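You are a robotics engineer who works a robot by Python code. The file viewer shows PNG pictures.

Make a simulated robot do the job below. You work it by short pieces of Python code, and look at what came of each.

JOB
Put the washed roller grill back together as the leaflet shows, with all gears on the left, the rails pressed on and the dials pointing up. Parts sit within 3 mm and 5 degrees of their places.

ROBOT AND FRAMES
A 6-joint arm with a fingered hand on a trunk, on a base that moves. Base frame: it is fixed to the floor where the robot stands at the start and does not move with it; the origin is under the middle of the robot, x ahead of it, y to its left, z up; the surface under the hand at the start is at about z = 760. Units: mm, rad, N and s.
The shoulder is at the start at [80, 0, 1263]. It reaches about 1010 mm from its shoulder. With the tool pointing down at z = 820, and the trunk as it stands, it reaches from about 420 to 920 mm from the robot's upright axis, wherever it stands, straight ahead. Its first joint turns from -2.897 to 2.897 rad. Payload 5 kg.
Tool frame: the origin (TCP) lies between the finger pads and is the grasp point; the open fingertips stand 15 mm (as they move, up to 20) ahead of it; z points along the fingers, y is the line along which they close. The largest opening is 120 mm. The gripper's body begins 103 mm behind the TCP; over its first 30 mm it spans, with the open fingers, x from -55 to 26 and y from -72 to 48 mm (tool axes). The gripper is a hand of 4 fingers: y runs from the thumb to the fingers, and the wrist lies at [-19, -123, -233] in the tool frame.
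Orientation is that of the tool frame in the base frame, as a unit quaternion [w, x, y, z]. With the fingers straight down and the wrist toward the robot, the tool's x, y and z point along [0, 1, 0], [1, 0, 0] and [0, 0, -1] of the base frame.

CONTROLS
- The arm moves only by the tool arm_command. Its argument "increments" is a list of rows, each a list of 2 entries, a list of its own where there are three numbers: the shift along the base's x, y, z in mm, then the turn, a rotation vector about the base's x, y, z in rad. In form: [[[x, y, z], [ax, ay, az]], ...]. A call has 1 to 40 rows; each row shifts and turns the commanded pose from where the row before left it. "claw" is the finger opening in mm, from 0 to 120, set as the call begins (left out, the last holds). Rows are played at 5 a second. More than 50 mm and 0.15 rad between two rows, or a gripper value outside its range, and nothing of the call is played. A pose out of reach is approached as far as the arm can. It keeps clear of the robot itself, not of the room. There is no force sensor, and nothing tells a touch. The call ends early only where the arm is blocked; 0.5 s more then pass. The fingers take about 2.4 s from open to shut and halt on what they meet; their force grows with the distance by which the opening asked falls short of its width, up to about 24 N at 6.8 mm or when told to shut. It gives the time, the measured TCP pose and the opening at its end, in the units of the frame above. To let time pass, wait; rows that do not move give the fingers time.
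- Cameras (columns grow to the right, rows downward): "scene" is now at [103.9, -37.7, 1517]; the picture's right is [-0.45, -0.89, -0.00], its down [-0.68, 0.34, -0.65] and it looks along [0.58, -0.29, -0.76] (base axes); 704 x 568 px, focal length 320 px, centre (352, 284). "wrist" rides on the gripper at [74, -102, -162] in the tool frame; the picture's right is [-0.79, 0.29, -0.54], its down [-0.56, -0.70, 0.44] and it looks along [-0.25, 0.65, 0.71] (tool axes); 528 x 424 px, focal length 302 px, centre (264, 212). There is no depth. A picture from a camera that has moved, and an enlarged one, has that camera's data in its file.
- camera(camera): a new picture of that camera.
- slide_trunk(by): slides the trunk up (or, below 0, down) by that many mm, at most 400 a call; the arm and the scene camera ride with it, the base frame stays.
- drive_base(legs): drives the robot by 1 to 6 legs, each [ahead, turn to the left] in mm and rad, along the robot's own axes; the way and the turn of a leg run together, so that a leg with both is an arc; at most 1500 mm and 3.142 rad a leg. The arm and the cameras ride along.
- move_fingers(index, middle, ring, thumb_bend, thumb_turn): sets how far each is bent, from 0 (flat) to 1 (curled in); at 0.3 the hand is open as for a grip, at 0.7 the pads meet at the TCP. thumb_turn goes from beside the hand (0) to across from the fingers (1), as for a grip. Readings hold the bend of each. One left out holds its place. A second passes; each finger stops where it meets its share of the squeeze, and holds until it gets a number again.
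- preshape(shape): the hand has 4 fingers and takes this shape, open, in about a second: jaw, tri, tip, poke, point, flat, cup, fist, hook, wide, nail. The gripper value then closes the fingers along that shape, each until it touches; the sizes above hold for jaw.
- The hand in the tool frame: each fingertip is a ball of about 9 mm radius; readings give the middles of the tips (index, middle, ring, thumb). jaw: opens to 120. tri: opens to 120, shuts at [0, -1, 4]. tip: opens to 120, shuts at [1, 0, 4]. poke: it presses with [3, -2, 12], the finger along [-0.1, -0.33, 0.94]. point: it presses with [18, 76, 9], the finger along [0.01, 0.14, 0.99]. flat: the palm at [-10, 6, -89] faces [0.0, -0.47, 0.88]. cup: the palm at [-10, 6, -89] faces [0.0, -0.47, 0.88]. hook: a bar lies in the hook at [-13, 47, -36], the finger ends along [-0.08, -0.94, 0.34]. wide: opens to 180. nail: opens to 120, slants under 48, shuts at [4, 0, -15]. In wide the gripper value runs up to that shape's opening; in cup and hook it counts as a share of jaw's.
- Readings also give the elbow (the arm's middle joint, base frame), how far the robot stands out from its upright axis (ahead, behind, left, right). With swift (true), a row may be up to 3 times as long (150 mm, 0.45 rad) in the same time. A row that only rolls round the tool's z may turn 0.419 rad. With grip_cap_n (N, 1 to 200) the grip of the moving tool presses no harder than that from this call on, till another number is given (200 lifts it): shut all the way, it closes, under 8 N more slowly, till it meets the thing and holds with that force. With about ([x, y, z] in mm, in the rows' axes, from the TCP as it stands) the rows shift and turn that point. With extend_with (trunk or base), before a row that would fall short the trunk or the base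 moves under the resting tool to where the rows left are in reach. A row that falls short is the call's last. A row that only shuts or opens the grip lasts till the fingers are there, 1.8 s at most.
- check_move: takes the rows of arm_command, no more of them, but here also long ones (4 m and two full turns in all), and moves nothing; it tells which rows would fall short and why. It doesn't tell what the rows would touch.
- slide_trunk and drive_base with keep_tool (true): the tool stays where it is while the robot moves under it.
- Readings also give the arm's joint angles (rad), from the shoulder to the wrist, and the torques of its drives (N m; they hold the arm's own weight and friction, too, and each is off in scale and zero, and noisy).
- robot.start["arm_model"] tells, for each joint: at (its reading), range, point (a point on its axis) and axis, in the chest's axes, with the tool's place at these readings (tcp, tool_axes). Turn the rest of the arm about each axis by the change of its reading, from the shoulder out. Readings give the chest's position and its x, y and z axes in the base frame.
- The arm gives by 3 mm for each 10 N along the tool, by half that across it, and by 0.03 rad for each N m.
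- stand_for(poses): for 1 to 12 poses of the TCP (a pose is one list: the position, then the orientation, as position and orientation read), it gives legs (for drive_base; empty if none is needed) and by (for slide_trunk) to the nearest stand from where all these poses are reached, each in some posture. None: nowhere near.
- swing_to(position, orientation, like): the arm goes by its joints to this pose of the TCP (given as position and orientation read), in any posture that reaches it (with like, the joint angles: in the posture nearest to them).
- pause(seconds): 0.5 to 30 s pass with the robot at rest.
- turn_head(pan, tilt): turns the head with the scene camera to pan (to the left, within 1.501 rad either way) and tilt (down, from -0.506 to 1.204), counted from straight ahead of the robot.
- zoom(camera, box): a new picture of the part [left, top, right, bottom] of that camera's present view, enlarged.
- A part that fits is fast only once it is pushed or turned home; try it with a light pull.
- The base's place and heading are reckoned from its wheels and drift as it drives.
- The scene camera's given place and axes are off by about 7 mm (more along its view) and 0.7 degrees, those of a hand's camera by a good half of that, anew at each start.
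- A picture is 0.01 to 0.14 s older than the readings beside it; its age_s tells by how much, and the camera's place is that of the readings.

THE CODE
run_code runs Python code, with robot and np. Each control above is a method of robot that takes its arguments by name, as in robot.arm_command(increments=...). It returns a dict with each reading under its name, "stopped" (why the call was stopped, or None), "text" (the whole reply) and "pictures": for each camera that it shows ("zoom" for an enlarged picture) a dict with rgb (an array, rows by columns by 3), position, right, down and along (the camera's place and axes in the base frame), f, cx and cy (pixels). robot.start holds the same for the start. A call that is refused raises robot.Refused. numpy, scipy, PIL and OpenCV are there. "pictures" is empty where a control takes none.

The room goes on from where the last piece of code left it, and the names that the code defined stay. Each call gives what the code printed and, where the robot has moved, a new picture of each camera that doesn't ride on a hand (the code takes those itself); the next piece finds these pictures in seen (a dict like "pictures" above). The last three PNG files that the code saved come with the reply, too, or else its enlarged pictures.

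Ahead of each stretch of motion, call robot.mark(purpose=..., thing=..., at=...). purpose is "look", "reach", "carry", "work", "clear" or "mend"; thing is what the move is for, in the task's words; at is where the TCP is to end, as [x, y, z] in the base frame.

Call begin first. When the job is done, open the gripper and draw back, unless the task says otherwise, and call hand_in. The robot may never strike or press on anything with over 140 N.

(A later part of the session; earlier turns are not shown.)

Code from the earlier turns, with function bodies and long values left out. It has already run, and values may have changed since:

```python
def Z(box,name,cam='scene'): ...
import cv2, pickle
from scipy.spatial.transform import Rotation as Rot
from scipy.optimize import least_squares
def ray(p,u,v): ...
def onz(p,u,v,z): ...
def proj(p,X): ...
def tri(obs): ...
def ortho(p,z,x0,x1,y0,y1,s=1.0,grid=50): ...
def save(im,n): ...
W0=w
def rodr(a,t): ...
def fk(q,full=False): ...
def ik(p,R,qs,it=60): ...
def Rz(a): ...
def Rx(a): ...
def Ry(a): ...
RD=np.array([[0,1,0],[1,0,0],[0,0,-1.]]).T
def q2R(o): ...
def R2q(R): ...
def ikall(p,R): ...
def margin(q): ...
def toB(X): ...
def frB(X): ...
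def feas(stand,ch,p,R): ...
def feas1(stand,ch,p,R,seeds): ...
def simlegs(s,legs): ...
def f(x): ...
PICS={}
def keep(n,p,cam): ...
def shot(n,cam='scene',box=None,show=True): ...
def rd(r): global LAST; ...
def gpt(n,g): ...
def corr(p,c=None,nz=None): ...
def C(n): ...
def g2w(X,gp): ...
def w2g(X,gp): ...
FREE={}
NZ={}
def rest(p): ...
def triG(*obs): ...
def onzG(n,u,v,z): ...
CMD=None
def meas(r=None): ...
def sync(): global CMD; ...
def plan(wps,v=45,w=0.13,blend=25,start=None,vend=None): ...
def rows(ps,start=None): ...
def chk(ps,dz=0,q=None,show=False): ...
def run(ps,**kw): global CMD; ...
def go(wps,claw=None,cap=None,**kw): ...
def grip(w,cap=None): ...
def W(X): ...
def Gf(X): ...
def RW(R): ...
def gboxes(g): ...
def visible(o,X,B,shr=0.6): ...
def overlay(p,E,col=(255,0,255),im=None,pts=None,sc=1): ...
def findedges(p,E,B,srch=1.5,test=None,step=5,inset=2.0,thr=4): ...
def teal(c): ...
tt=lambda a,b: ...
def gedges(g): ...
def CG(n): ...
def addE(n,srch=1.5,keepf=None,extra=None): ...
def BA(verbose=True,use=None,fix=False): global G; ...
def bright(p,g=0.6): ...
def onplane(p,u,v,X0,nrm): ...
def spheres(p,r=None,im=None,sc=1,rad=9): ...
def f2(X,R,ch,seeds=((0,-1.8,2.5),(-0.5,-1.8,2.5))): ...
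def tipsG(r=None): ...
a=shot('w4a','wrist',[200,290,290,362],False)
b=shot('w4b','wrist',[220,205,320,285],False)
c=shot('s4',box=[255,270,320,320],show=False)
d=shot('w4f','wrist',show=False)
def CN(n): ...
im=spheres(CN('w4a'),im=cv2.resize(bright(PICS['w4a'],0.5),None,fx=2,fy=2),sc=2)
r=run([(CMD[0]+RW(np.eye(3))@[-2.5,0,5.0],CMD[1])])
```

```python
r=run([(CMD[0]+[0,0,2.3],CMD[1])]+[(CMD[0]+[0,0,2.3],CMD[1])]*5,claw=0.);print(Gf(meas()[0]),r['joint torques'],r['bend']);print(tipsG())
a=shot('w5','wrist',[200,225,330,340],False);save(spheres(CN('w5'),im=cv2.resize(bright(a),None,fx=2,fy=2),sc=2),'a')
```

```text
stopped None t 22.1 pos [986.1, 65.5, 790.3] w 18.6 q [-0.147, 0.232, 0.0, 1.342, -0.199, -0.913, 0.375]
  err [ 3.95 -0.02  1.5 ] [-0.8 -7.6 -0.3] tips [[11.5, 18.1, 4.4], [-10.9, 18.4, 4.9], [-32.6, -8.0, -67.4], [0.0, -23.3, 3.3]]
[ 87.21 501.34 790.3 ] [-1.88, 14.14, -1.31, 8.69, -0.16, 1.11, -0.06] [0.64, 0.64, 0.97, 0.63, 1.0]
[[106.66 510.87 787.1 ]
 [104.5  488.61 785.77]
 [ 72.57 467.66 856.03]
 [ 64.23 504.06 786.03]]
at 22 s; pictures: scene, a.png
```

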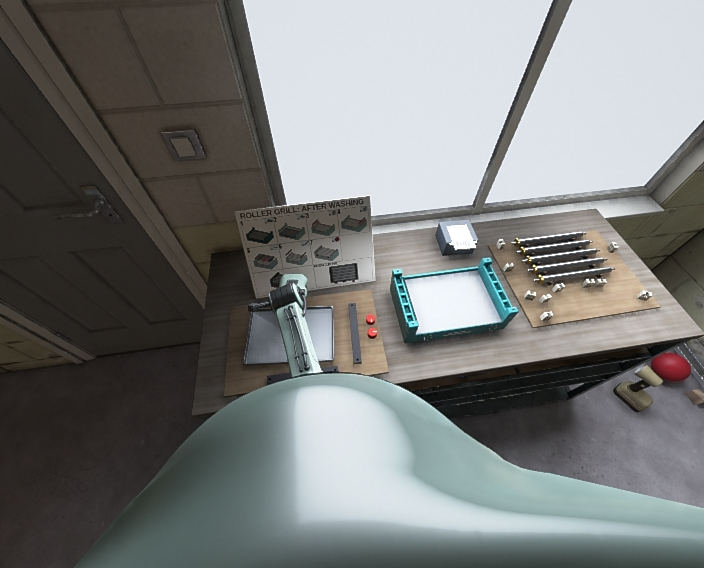

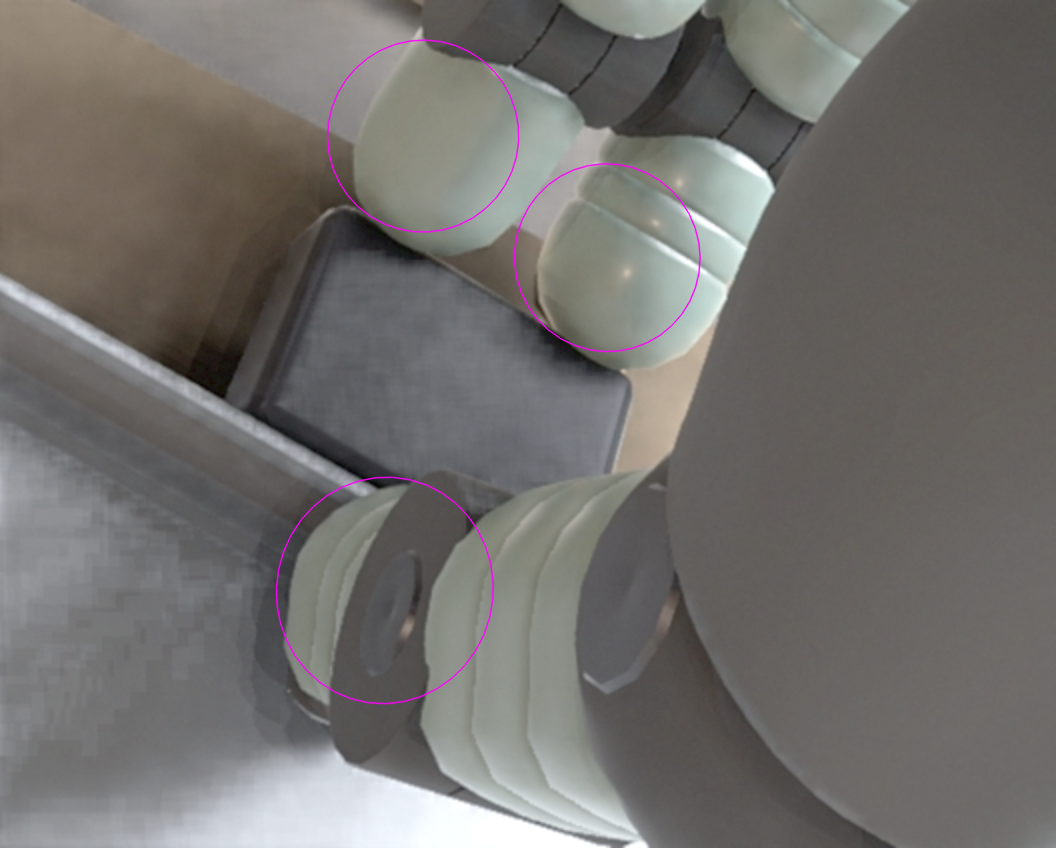

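```python
r=robot.camera(camera='wrist');print(r['text']);print(list(r))
print(PICS['w5']['tcp'],PICS['w5']['position'])
P_,R_=meas()
for n in('w5',): print(R_.T@(PICS[n]['position']-P_),R_.T@PICS[n]['along'],R_.T@PICS[n]['right'])
P_,R_=meas(robot.start);print(R_.T@(W0['position']-P_),R_.T@W0['along'],R_.T@W0['right'])
print(onzG('w5',170,102,780.3),onzG('w5',315,188,780.3),FREE['hBL'],FREE['hBR'])
```

```text
taken
['stopped', 'text', 'taken', 'pictures']
None [918.1 172.6 950. ]
[  71.36 -102.   -161.56] [-0.25  0.65  0.72] [-0.79  0.29 -0.54]
[  72.71 -101.61 -162.9 ] [-0.25  0.65  0.71] [-0.79  0.29 -0.54]
[100.19 514.55 780.3 ] [ 96.89 480.81 780.3 ] [100.   515.6  780.34] [ 96.72 481.71 780.01]
at 22 s; pictures: none, as the robot has not moved
```

```python
robot.mark(purpose='carry',thing='tray',at=W([-102,0,843]).tolist())
r=go([(CMD[0]+[0,0,22],None)],v=9);print(Gf(meas()[0]),r['joint torques'],r['bend']);print(tipsG())
a=shot('w6','wrist',[200,225,330,340],False);save(spheres(CN('w6'),im=cv2.resize(bright(a),None,fx=2,fy=2),sc=2),'a')
shot('s6',box=[235,285,352,380]);shot('w6f','wrist')
```

```text
rows 5 bad [] min margin 1.02 max step 0.02 elbow z 1052 q end [-0.15  0.22  0.    1.42 -0.19 -0.99  0.36]
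stopped None t 23.6 pos [985.8, 65.6, 809.8] w 0.0 q [-0.147, 0.229, 0.0, 1.41, -0.19, -0.976, 0.36]
  err [ 3.65  0.08 -1.  ] [-0.8 -7.5 -3.1] tips [[10.9, 8.1, 4.4], [-11.5, 8.4, 4.5], [-31.6, -7.6, -65.7], [0.4, -11.4, 4.4]]
[ 86.9  501.33 809.8 ] [-0.8, 16.05, -1.19, 10.24, -0.06, 1.24, -0.13] [0.7, 0.7, 0.95, 0.7, 1.0]
[[ 96.37 511.36 806.16]
 [ 94.14 489.09 805.23]
 [ 72.75 468.69 873.89]
 [ 75.83 503.18 804.94]]
at 24 s; pictures: scene, a.png, s6.png, w6f.png
```

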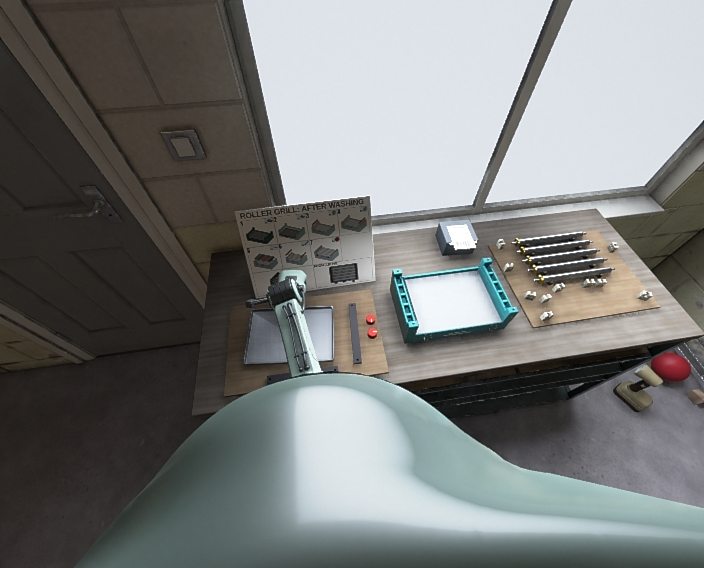

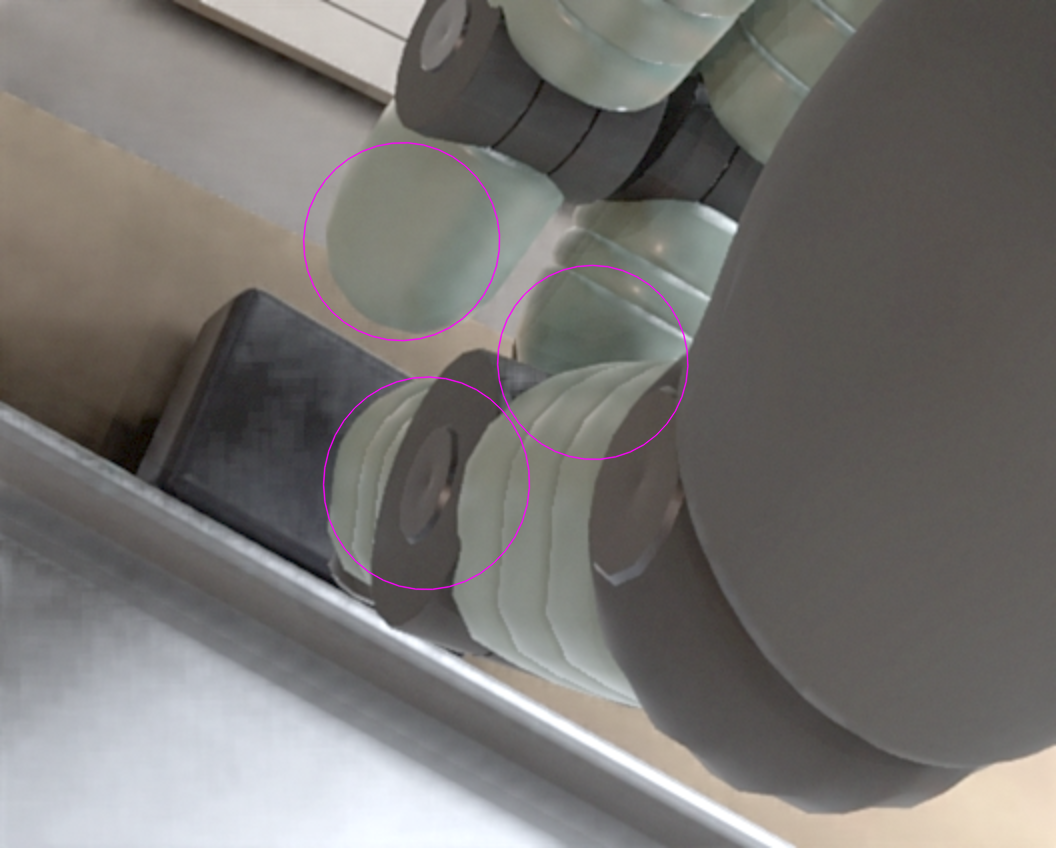

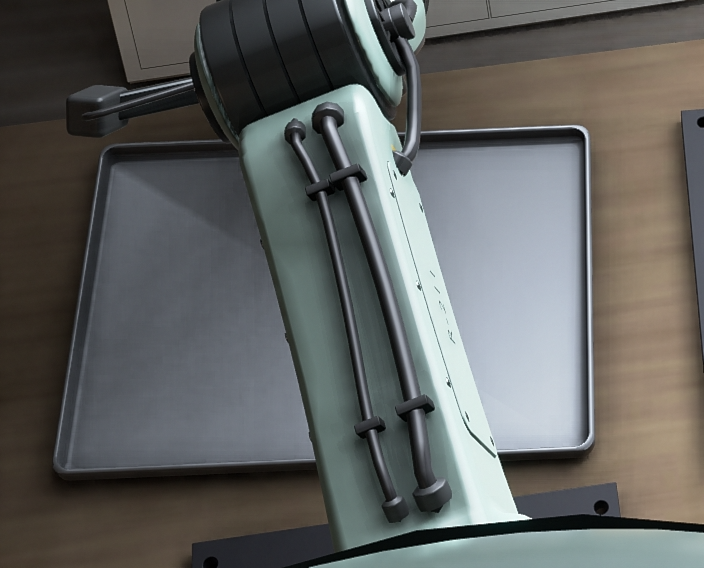

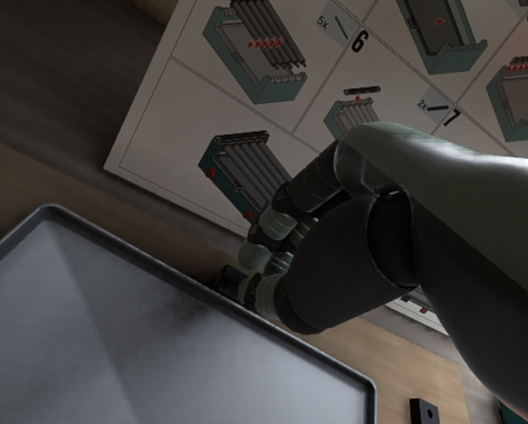

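```python
robot.mark(purpose='mend',thing='tray',at=W([86,500,770]).tolist())
r=go([(CMD[0]+RW(np.eye(3))@[-22,0,8],RW(Rz(np.radians(-6.35))@RD))],v=20)
r=robot.preshape(shape='nail');LAST=r;print(r['fingertips'],r['bend'],r['width'])
r=grip(40);print(r['bend'],r['fingertips']);print(tipsG())
a=shot('w7','wrist',[170,170,370,370],False);save(spheres(CN('w7'),im=cv2.resize(bright(a),None,fx=2,fy=2),sc=2),'a')
```

```text
rows 3 bad [] min margin 0.93 max step 0.04 elbow z 1049 q end [-0.17  0.19  0.    1.5  -0.21 -1.08  0.35]
stopped None t 24.7 pos [964.8, 73.1, 818.1] w 0.0 q [-0.168, 0.195, 0.0, 1.492, -0.216, -1.066, 0.361]
  err [ 3.29 -0.02 -0.7 ] [-3.  -6.6 -1.9] tips [[12.9, 2.8, 3.8], [-9.1, 3.8, 3.9], [-31.3, -7.3, -73.7], [0.5, -4.1, 2.4]]
[[0.9, 67.7, 4.2], [-11.9, -5.6, -55.1], [-33.5, -8.4, -67.1], [0.1, -60.5, 5.4]] [0.32, 0.93, 0.96, 0.32, 0.98] 109.8
stopped None t 27.7 pos [964.8, 73.2, 817.9] w 40.2 q [-0.168, 0.195, 0.0, 1.492, -0.216, -1.066, 0.361]
  err [ 3.29  0.08 -0.9 ] [-3.  -6.6 -1.9] tips [[2.9, 28.9, -14.9], [-12.0, -3.9, -55.3], [-33.9, -7.9, -65.1], [1.7, -31.0, -16.2]]
[0.67, 0.93, 0.95, 0.48, 1.0] [[2.9, 28.9, -14.9], [-12.0, -3.9, -55.3], [-33.9, -7.9, -65.1], [1.7, -31.0, -16.2]]
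[[ 93.5  500.85 833.01]
 [ 58.94 489.76 873.17]
 [ 52.43 468.45 882.93]
 [ 33.84 506.4  833.88]]
at 28 s; pictures: scene, a.png
```

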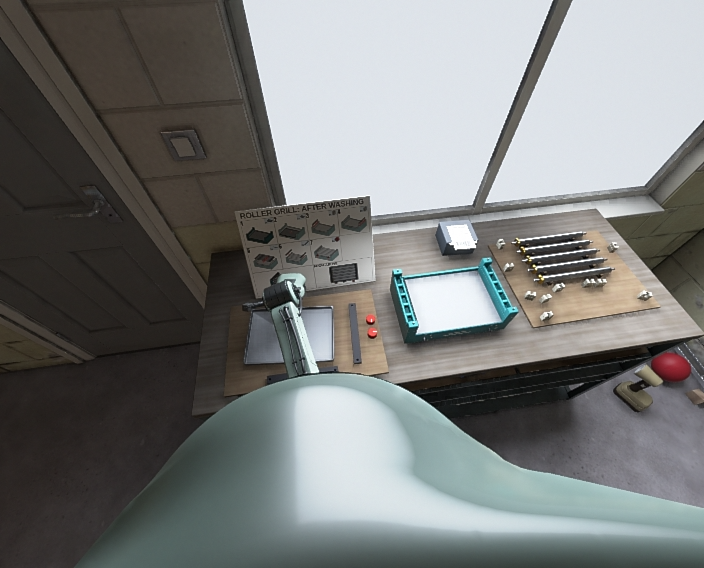

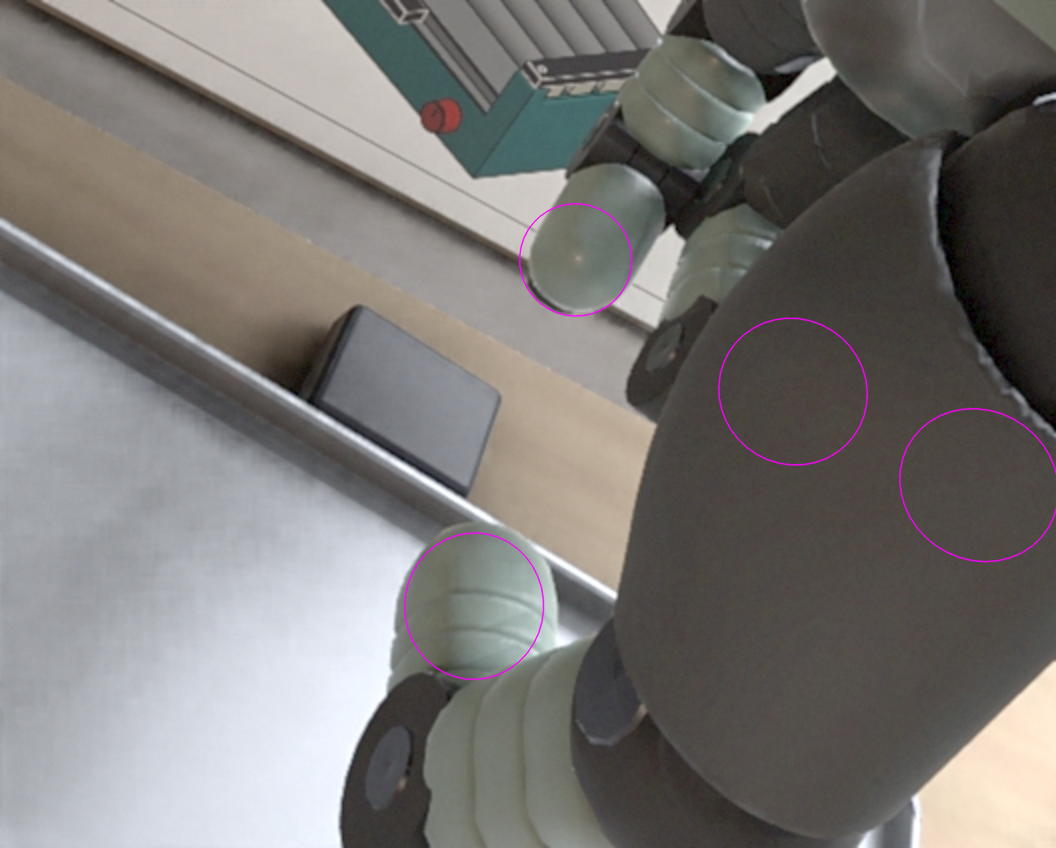

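```python
OFF=(np.zeros(3),np.eye(3))
def setoff():
    global OFF;p,R=meas();OFF=(p-CMD[0],R@CMD[1].T)
def aim(Xg,Rg): return (W(Xg)-OFF[0],OFF[1].T@RW(Rg))
setoff()
a=onzG('w7',179,153,780.3);b=onzG('w7',250,198,780.3);print(a,b)
RT=Rz(np.radians(-6.35))@RD@Rx(np.radians(-2.5));print(RT[:,2])
mid=np.array([2.3,-1,-15.5]);cen=(a+b)/2*0.5+0.5*(FREE['hBL']+FREE['hBR'])/2+Rz(-.111)@[-14.5,0,0];cen[2]=780.7
tg=cen-RT@mid;print(tg)
r=go([aim(tg+[0,0,24],RT),aim(tg,RT)],v=16,blend=15);print(Gf(meas()[0]),r['joint torques']);print(tipsG())
a=shot('w8','wrist',[200,205,340,345],False);save(spheres(CN('w8'),im=cv2.resize(bright(a),None,fx=2,fy=2),sc=2),'a')
```

```text
[100.83 515.35 780.3 ] [ 97.31 481.7  780.3 ]
[ 0.04 -0.   -1.  ]
[ 85.71 497.72 765.26]
rows 6 bad [] min margin 0.95 max step 0.06 elbow z 1050 q end [-0.15  0.24  0.    1.27 -0.25 -0.86  0.4 ]
stopped None t 29.3 pos [983.3, 62.9, 767.3] w 40.2 q [-0.157, 0.246, 0.0, 1.26, -0.251, -0.864, 0.405]
  err [3.15 0.35 1.14] [ 0.5  1.4 -3.8] tips [[2.9, 28.9, -14.9], [-12.0, -3.9, -55.3], [-33.9, -7.9, -65.1], [1.5, -30.5, -16.3]]
[ 85.48 497.93 767.3 ] [-0.76, 13.94, -1.57, 9.01, -0.18, 1.15, -0.08]
[[113.99 497.63 783.2 ]
 [ 78.34 486.69 822.43]
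 [ 71.56 465.42 832.1 ]
 [ 54.8  502.92 782.52]]
at 29 s; pictures: scene, a.png
```

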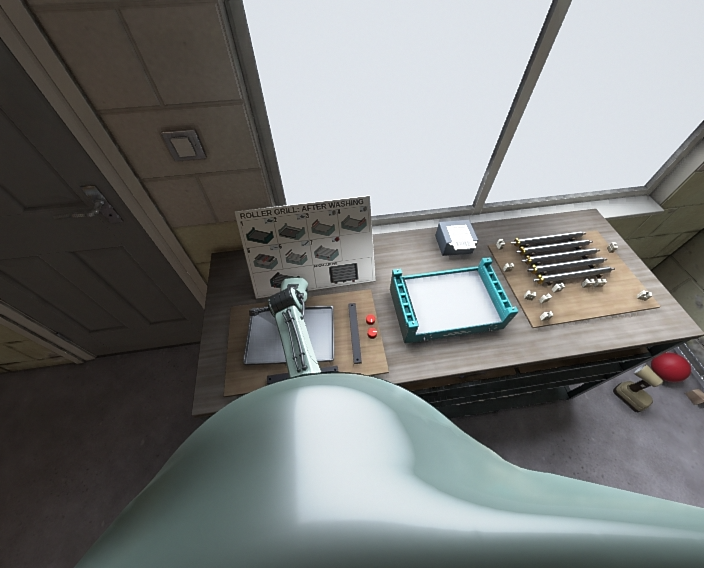

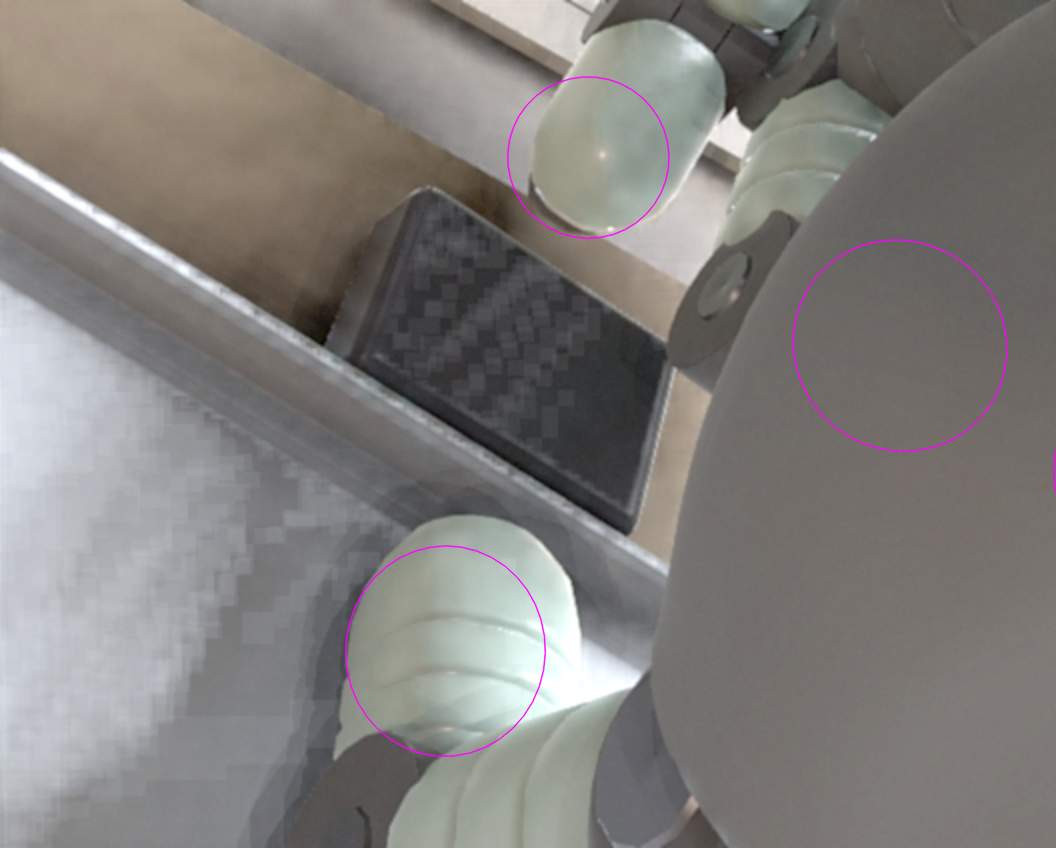

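```python
c=(CMD[0]+[0,0,-1.0],CMD[1]);r=run([c]*7,claw=0.);print(Gf(meas()[0]),r['joint torques'],r['bend']);print(tipsG())
a=shot('w9','wrist',[200,205,340,345],False);save(spheres(CN('w9'),im=cv2.resize(bright(a),None,fx=2,fy=2),sc=2),'a')
```

```text
stopped None t 31.2 pos [983.2, 62.5, 766.9] w 21.4 q [-0.157, 0.246, 0.0, 1.26, -0.253, -0.864, 0.41]
  err [ 3.05 -0.05  1.74] [ 1.6 -0.3 -6.5] tips [[6.0, 18.7, -14.0], [-11.4, -4.3, -63.6], [-33.0, -8.2, -72.4], [4.0, -21.9, -17.5]]
[ 85.53 497.52 766.9 ] [-1.43, 13.39, -0.76, 8.59, -0.4, 0.83, -0.07] [0.72, 0.97, 0.99, 0.48, 1.0]
[[104.28 501.37 781.57]
 [ 77.66 486.87 830.29]
 [ 70.98 465.89 838.91]
 [ 63.62 504.07 783.61]]
at 31 s; pictures: scene, a.png
```

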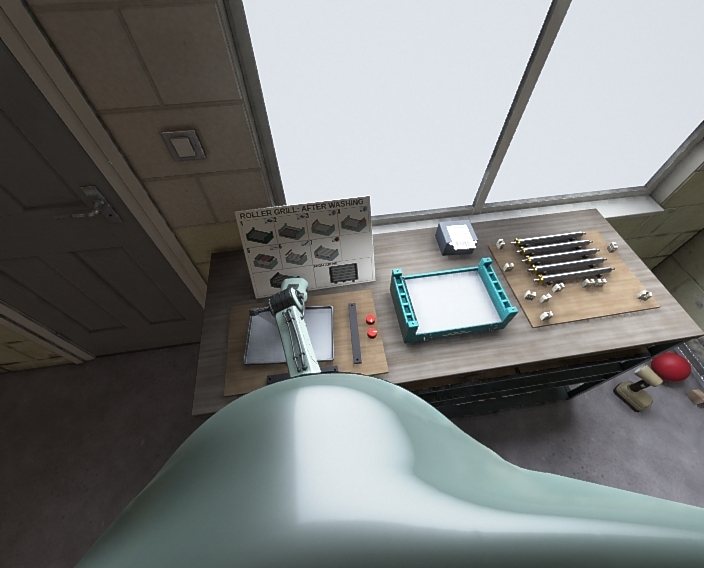

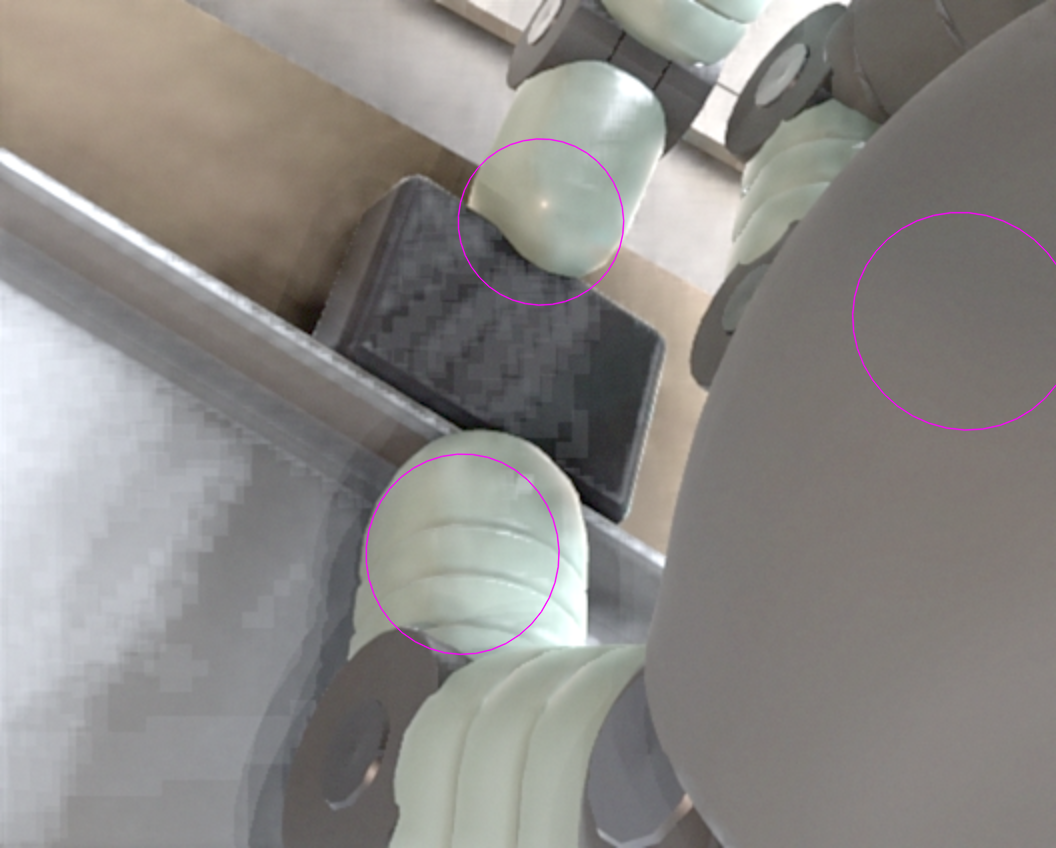

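```python
robot.mark(purpose='carry',thing='tray',at=W([-102,0,820]).tolist())
r=go([(CMD[0]+[0,0,16],None)],v=6);print(Gf(meas()[0]),r['joint torques'],r['bend']);print(tipsG())
a=shot('w10','wrist',[200,205,340,345],False);save(spheres(CN('w10'),im=cv2.resize(bright(a),None,fx=2,fy=2),sc=2),'a')
shot('s10',box=[235,285,352,380]);a=shot('w10f','wrist',show=False);save(bright(a),'b')
```

```text
rows 5 bad [] min margin 1.10 max step 0.02 elbow z 1054 q end [-0.15  0.23  0.    1.32 -0.24 -0.91  0.38]
stopped None t 32.6 pos [983.4, 63.8, 782.2] w 20.0 q [-0.159, 0.236, 0.0, 1.318, -0.244, -0.908, 0.391]
  err [3.25 1.25 1.04] [-0.9 -4.1 -1. ] tips [[4.7, 18.8, -13.6], [-10.8, -3.5, -68.6], [-34.4, -5.9, -78.0], [3.3, -22.6, -16.2]]
[ 85.26 498.81 782.2 ] [-0.38, 16.74, -0.92, 10.85, -0.31, 1.45, -0.06] [0.72, 1.0, 1.0, 0.48, 1.0]
[[103.9  501.47 796.55]
 [ 77.84 488.71 850.59]
 [ 72.48 465.55 859.87]
 [ 62.53 504.63 797.47]]
at 33 s; pictures: scene, a.png, s10.png, b.png
```

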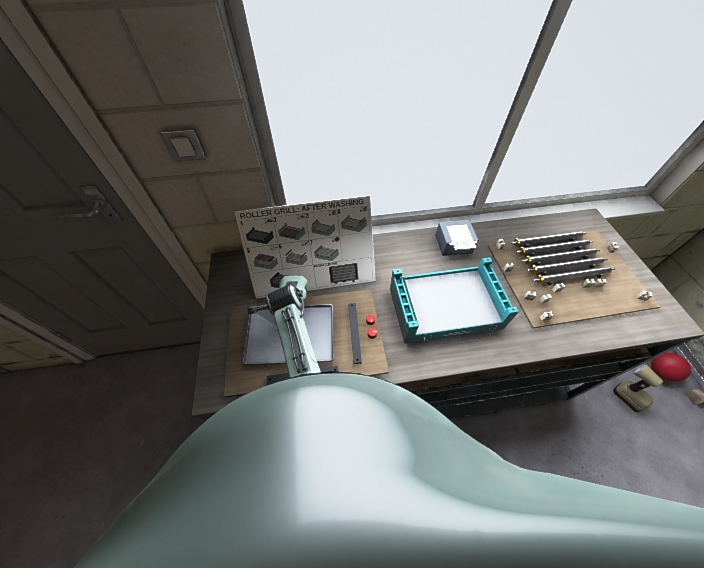

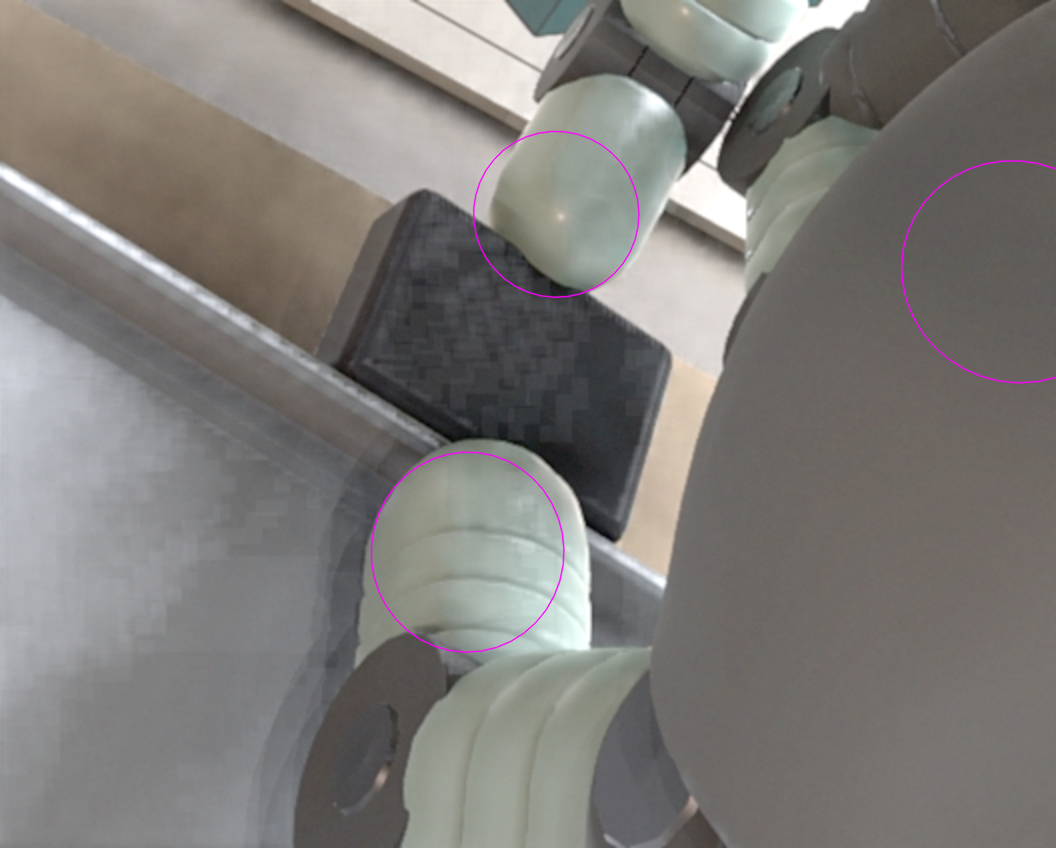

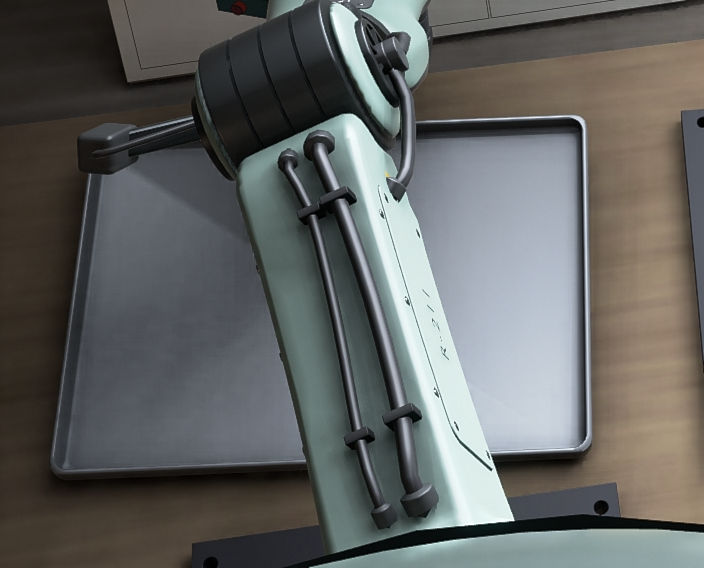

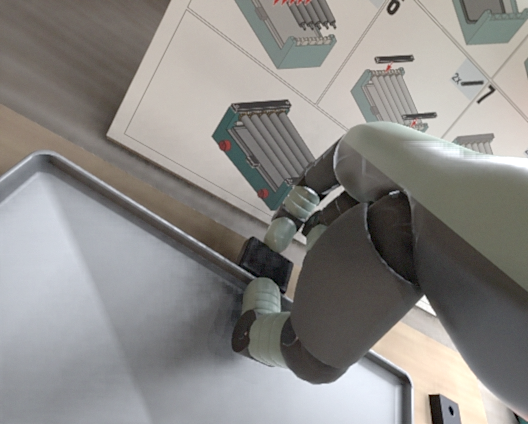

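```python
def about(pose,ptool,Rw):
    p,R=pose;c=p+R@np.array(ptool,float);return (c+Rw@(p-c),Rw@R)
PIN=np.array([4,-2,-15.])
xw=CMD[1][:,0]
t=about(CMD,PIN,rodr(xw,np.radians(7)));print((t[1]@[0,-100,0])[2])
r=go([t],w=0.04);print(Gf(meas()[0]),r['joint torques'],r['bend']);print(tipsG())
a=shot('w11','wrist',[200,205,340,345],False);save(spheres(CN('w11'),im=cv2.resize(bright(a),None,fx=2,fy=2),sc=2),'a')
shot('s11',box=[235,285,352,380]);a=shot('w11f','wrist',show=False);save(bright(a),'b')
```

```text
8.564246652203037
rows 6 bad [] min margin 0.97 max step 0.03 elbow z 1053 q end [-0.14  0.3   0.    1.28 -0.17 -1.04  0.33]
stopped None t 34.1 pos [981.5, 63.0, 782.4] w 19.7 q [-0.14, 0.302, 0.0, 1.264, -0.173, -1.025, 0.33]
  err [ 2.99 -0.36  1.44] [-1.  -7.1  4.4] tips [[4.0, 19.2, -13.5], [-10.8, -3.5, -68.6], [-34.4, -5.9, -78.0], [4.0, -23.3, -15.8]]
[ 83.76 497.4  782.4 ] [-0.75, 18.05, -0.88, 10.91, -0.24, 1.23, -0.03] [0.72, 1.0, 1.0, 0.48, 1.0]
[[104.27 499.25 794.35]
 [ 84.52 486.33 851.04]
 [ 80.42 463.01 860.55]
 [ 62.31 503.64 800.  ]]
at 34 s; pictures: scene, a.png, s11.png, b.png
```

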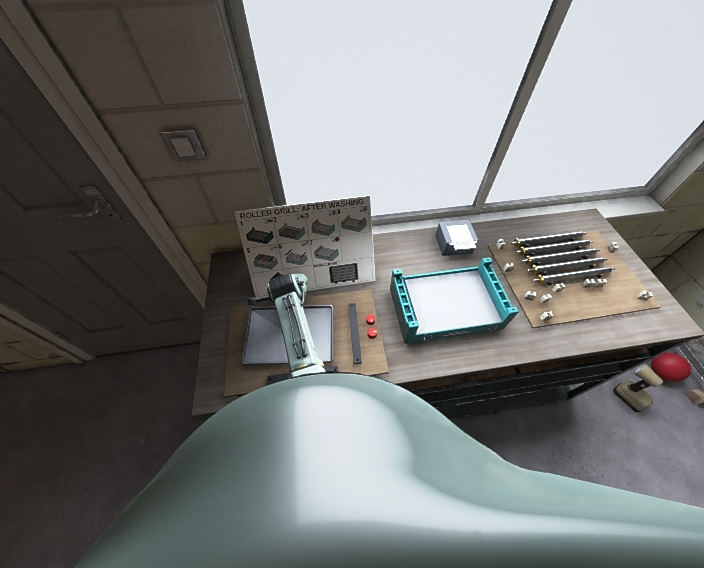

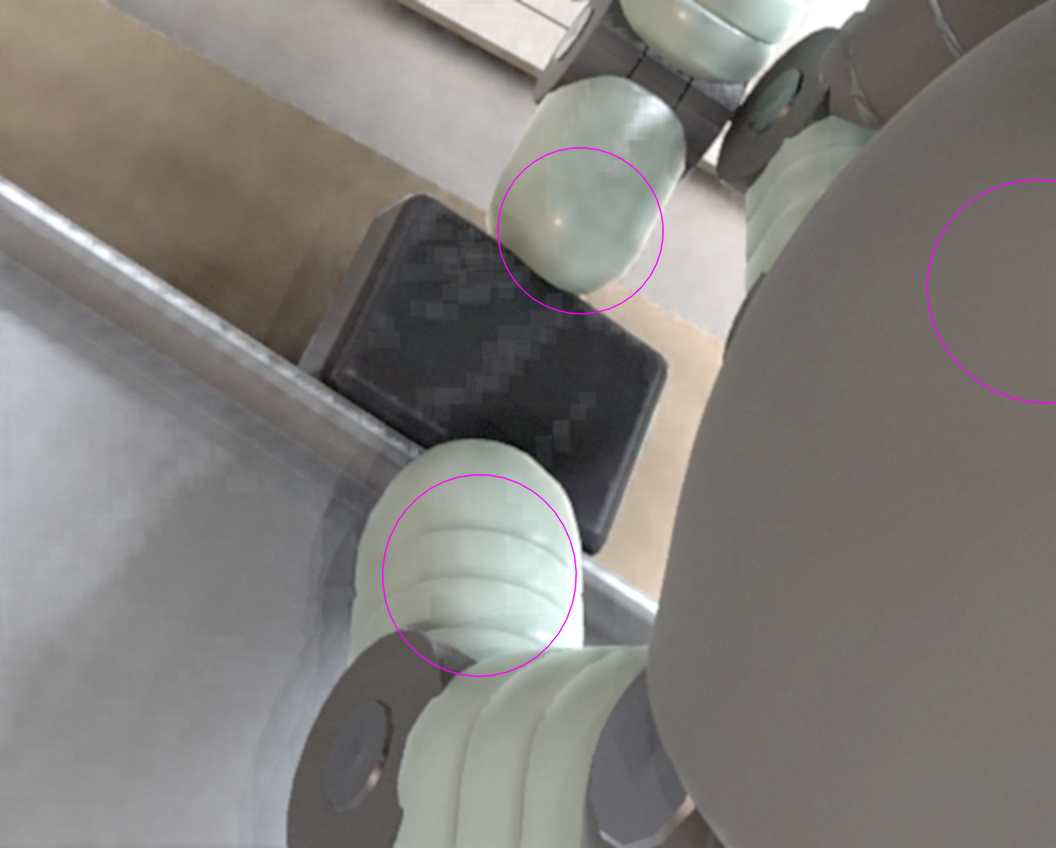

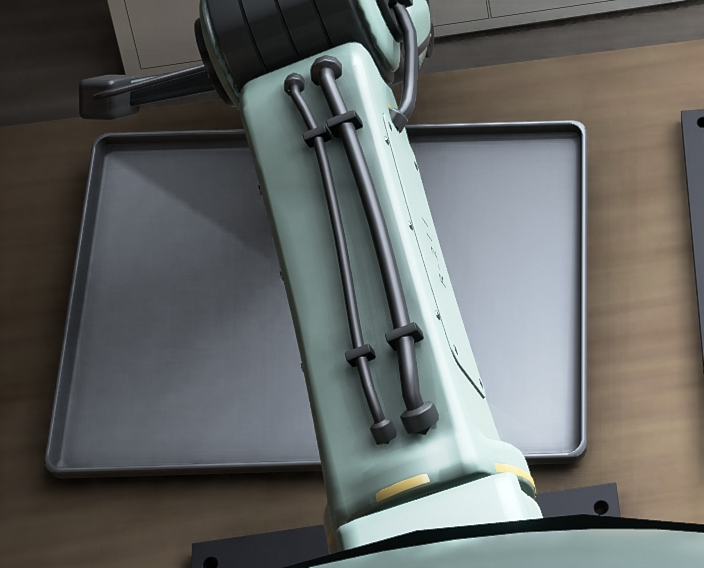

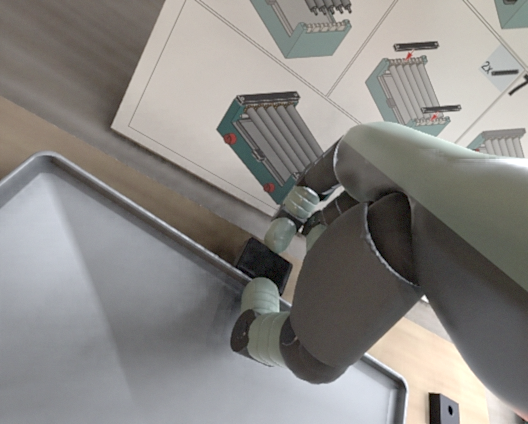

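```python
zt=780.3
cs={k:onzG('s1T',*uv,zt) for k,uv in dict(BR=(586,130),BL=(103,149),FL=(56,471),FR=(590,447)).items()}
c0=np.mean(list(cs.values()),0);Rt0=Rz(np.radians(-6.35))
TP={k:(v-c0)@Rt0 for k,v in cs.items()};TP['hBL']=(FREE['hBL']-c0)@Rt0;TP['hBR']=(FREE['hBR']-c0)@Rt0;print(TP,c0)
def fitpose(model,obs,p0,R0_,prior=None,verb=True):
    cams={n:CG(n) for n in obs}
    def res(x,rep=False):
        R=Rot.from_rotvec(x[3:]).as_matrix()@R0_;o=[]
        for n,d in obs.items():
            X=np.array([model[k] for k in d])@R.T+p0+x[:3];e=proj(cams[n],X)-np.array(list(d.values()))-.5
            mm=np.linalg.norm(X-cams[n]['position'],axis=1)/cams[n]['f'];o.append((e/np.sqrt(1+(.5/mm)**2)[:,None]).ravel())
            if rep: print('  ',n,np.round(e*mm[:,None],1).tolist())
        if prior is not None:o.append(x/prior)
        return np.concatenate(o)
    r=least_squares(res,np.zeros(6));x=r.x
    if verb: res(x,True);print('   sd',np.sqrt(np.diag(np.linalg.inv(r.jac.T@r.jac)))*[1,1,1,57,57,57])
    return p0+x[:3],Rot.from_rotvec(x[3:]).as_matrix()@R0_
def eul(R): return Rot.from_matrix(R).as_euler('xyz',degrees=True)
for obs in({'s10':dict(BR=(583,118),FL=(55,471),FR=(587,448)),'w10':dict(hBL=(212,94),hBR=(335,176)),'w10f':dict(BL=(43,153),BR=(409,378))},
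           {'s11':dict(BR=(582,124),BL=(96,136),FL=(49,469),FR=(582,453)),'w11':dict(hBL=(209,97),hBR=(333,181)),'w11f':dict(BL=(45,153),BR=(404,384))}):
    tp,tR=fitpose(TP,obs,c0+[0,0,10],Rt0);print(tp,eul(tR),{k:round(float((tp+tR@v)[2]-zt),1) for k,v in TP.items()})
```

```text
{'BR': array([  92.18, -132.78,    0.  ]), 'BL': array([ 92.28, 133.52,   0.  ]), 'FL': array([-92.42, 132.15,   0.  ]), 'FR': array([ -92.04, -132.89,    0.  ]), 'hBL': array([118.96,  18.08,   0.04]), 'hBR': array([119.44, -15.96,  -0.29])} [-20.22 510.79 780.3 ]
   s10 [[-0.0, 0.5], [0.0, 0.4], [0.5, -0.2]]
   w10 [[-0.4, 0.1], [-0.3, -0.1]]
   w10f [[0.7, -0.9], [0.9, 0.2]]
   sd [0.44 0.34 0.98 0.32 0.44 0.14]
[-20.08 511.93 785.37] [-0.14 -4.26 -6.35] {'BR': 12.2, 'BL': 11.6, 'FL': -2.1, 'FR': -1.4, 'hBL': 13.9, 'hBR': 13.7}
   s11 [[-0.2, 0.6], [-0.8, 0.6], [-0.1, 0.1], [-0.0, -0.0]]
   w11 [[0.2, 0.2], [-0.1, 0.1]]
   w11f [[0.7, -0.3], [0.6, -1.2]]
   sd [0.38 0.34 0.93 0.32 0.43 0.13]
[-20.09 513.91 783.87] [ 0.43 -3.82 -7.07] {'BR': 8.7, 'BL': 10.7, 'FL': -1.6, 'FR': -3.6, 'hBL': 11.7, 'hBR': 11.1}
at 34 s; pictures: none, as the robot has not moved
```

```python
robot.mark(purpose='mend',thing='tray',at=W([-20,545,800]).tolist())
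t=about(CMD,PIN,rodr(xw,np.radians(-4)));t=(t[0]+[0,0,-11.5],t[1])
r=go([t],v=8,w=0.05);r=grip(40)
setoff()
RT=Rz(np.radians(-6.8))@RD
r=go([(CMD[0]+[0,0,30],None),aim([-20,545,835],RT)],v=35,blend=25)
r=robot.preshape(shape='wide');LAST=r;print(r['fingertips'],r['bend'],r['width'])
r=robot.pause(seconds=0.5);LAST=r;print(r['fingertips'],r['bend'],r['width']);print(tipsG())
a=shot('w12','wrist',show=False);save(spheres(CN('w12'),im=cv2.resize(bright(a),None,fx=2,fy=2),sc=2),'a');shot('s12',box=[235,285,352,380])
```

```text
rows 4 bad [] min margin 0.99 max step 0.04 elbow z 1056 q end [-0.15  0.26  0.    1.27 -0.21 -0.93  0.37]
stopped None t 35.3 pos [980.5, 62.0, 770.1] w 18.8 q [-0.148, 0.269, 0.0, 1.258, -0.216, -0.93, 0.372]
  err [ 1.05 -0.89  0.55] [-0.3  1.5 -2.1] tips [[4.2, 18.6, -13.2], [-10.8, -3.5, -68.6], [-33.7, -5.1, -78.4], [2.8, -21.9, -16.7]]
stopped None t 37.0 pos [980.8, 62.2, 770.1] w 40.0 q [-0.148, 0.267, 0.0, 1.258, -0.218, -0.925, 0.374]
  err [ 1.35 -0.69  0.55] [ 1.9 -1.9 -1.1] tips [[3.8, 28.6, -15.2], [-10.5, -3.3, -56.0], [-33.1, -7.6, -66.2], [3.1, -29.6, -16.2]]
rows 7 bad [] min margin 0.80 max step 0.11 elbow z 1034 q end [-0.33  0.03  0.    1.75 -0.3  -1.21  0.5 ]
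stopped None t 39.0 pos [901.9, 143.8, 834.3] w 39.4 q [-0.326, 0.035, 0.0, 1.742, -0.305, -1.201, 0.51]
  err [ 2.69 -0.39 -0.15] [ 2.2 -6.4 -4. ] tips [[3.8, 28.6, -15.2], [-10.5, -3.3, -56.0], [-33.1, -7.6, -66.2], [3.1, -29.6, -16.2]]
[[7.3, 96.0, -17.4], [-13.6, 95.8, -16.8], [-36.6, 95.4, -19.3], [-0.5, -99.0, -16.9]] [0.16, 0.17, 0.16, 0.0, 1.0] 172.8
[[7.8, 99.5, -18.7], [-13.7, 99.7, -18.0], [-36.1, 98.2, -22.9], [-0.1, -100.6, -19.1]] [0.14, 0.16, 0.13, 0.0, 1.0] 179.6
[[  80.74  541.43  853.3 ]
 [  78.37  520.06  852.55]
 [  74.18  497.99  857.39]
 [-118.87  557.52  852.92]]
at 40 s; pictures: scene, a.png, s12.png
```

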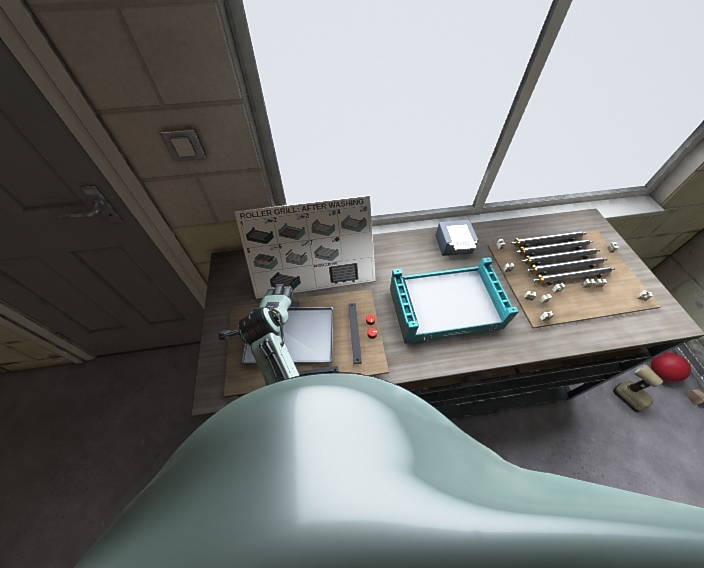

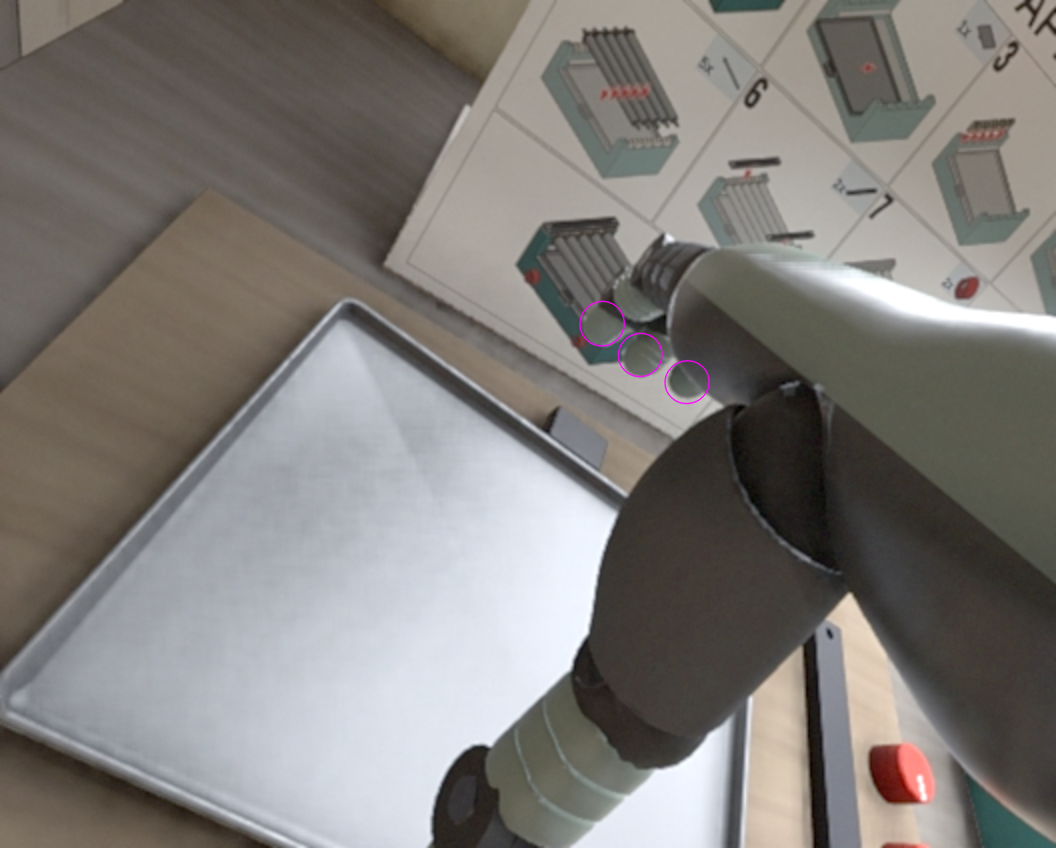

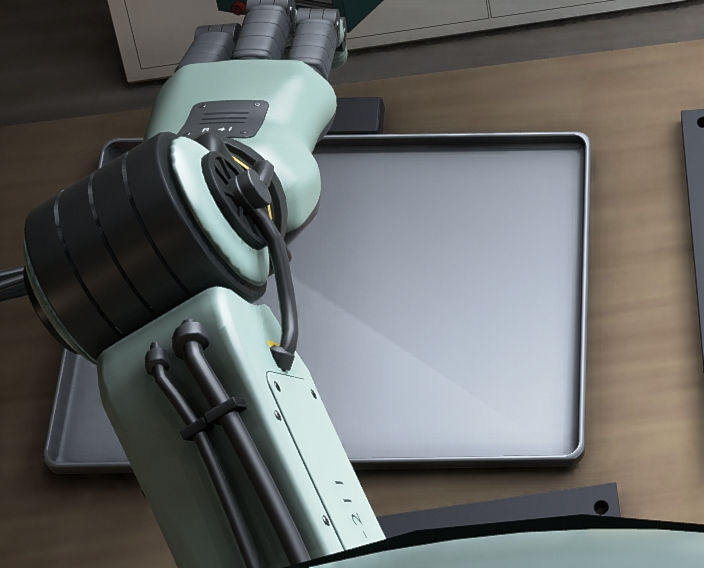

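```python
r=robot.move_fingers(index=0.06,middle=0.06,ring=0.05);LAST=r;print(r['fingertips'],r['bend'],r['width']);print(tipsG())
a=shot('w13a','wrist',[255,100,385,215],False);b=shot('w13b','wrist',[0,290,160,424],False);save(np.hstack([spheres(CN('w13a'),im=bright(a)),bright(b)]),'a')
a=shot('w13c','wrist',[120,120,250,225],False);b=shot('w13d','wrist',[330,290,490,424],False);save(np.hstack([bright(a),bright(b)]),'b')
a=shot('s13',box=[235,260,352,355],show=False);save(spheres(CN('s13'),im=bright(a)),'c')
tp,tR=fitpose(TP,{'s12':dict(BR=(587,135),BL=(103,142),FL=(48,468),FR=(581,461)),'w12':dict(BL=(174,150))},c0,Rt0,prior=np.array([20,20,.3,.002,.002,.2]));print(tp,eul(tR))
```

```text
[[12.8, 101.2, -15.3], [-13.8, 93.2, -4.3], [-40.5, 98.3, -14.7], [-0.1, -100.6, -19.1]] [0.11, 0.19, 0.14, 0.0, 1.0] 186.7
[[  83.04  546.19  850.01]
 [  71.96  520.76  838.92]
 [  73.78  493.62  849.28]
 [-118.87  557.52  853.02]]
   s12 [[0.2, 1.7], [1.1, 1.6], [-0.3, -0.8], [-0.2, -1.7]]
   w12 [[-0.9, -1.0]]
   sd [0.41 0.34 0.3  0.11 0.11 0.13]
[-21.53 512.94 780.41] [ 0.02 -0.11 -8.03]
at 42 s; pictures: scene, a.png, b.png, c.png
```

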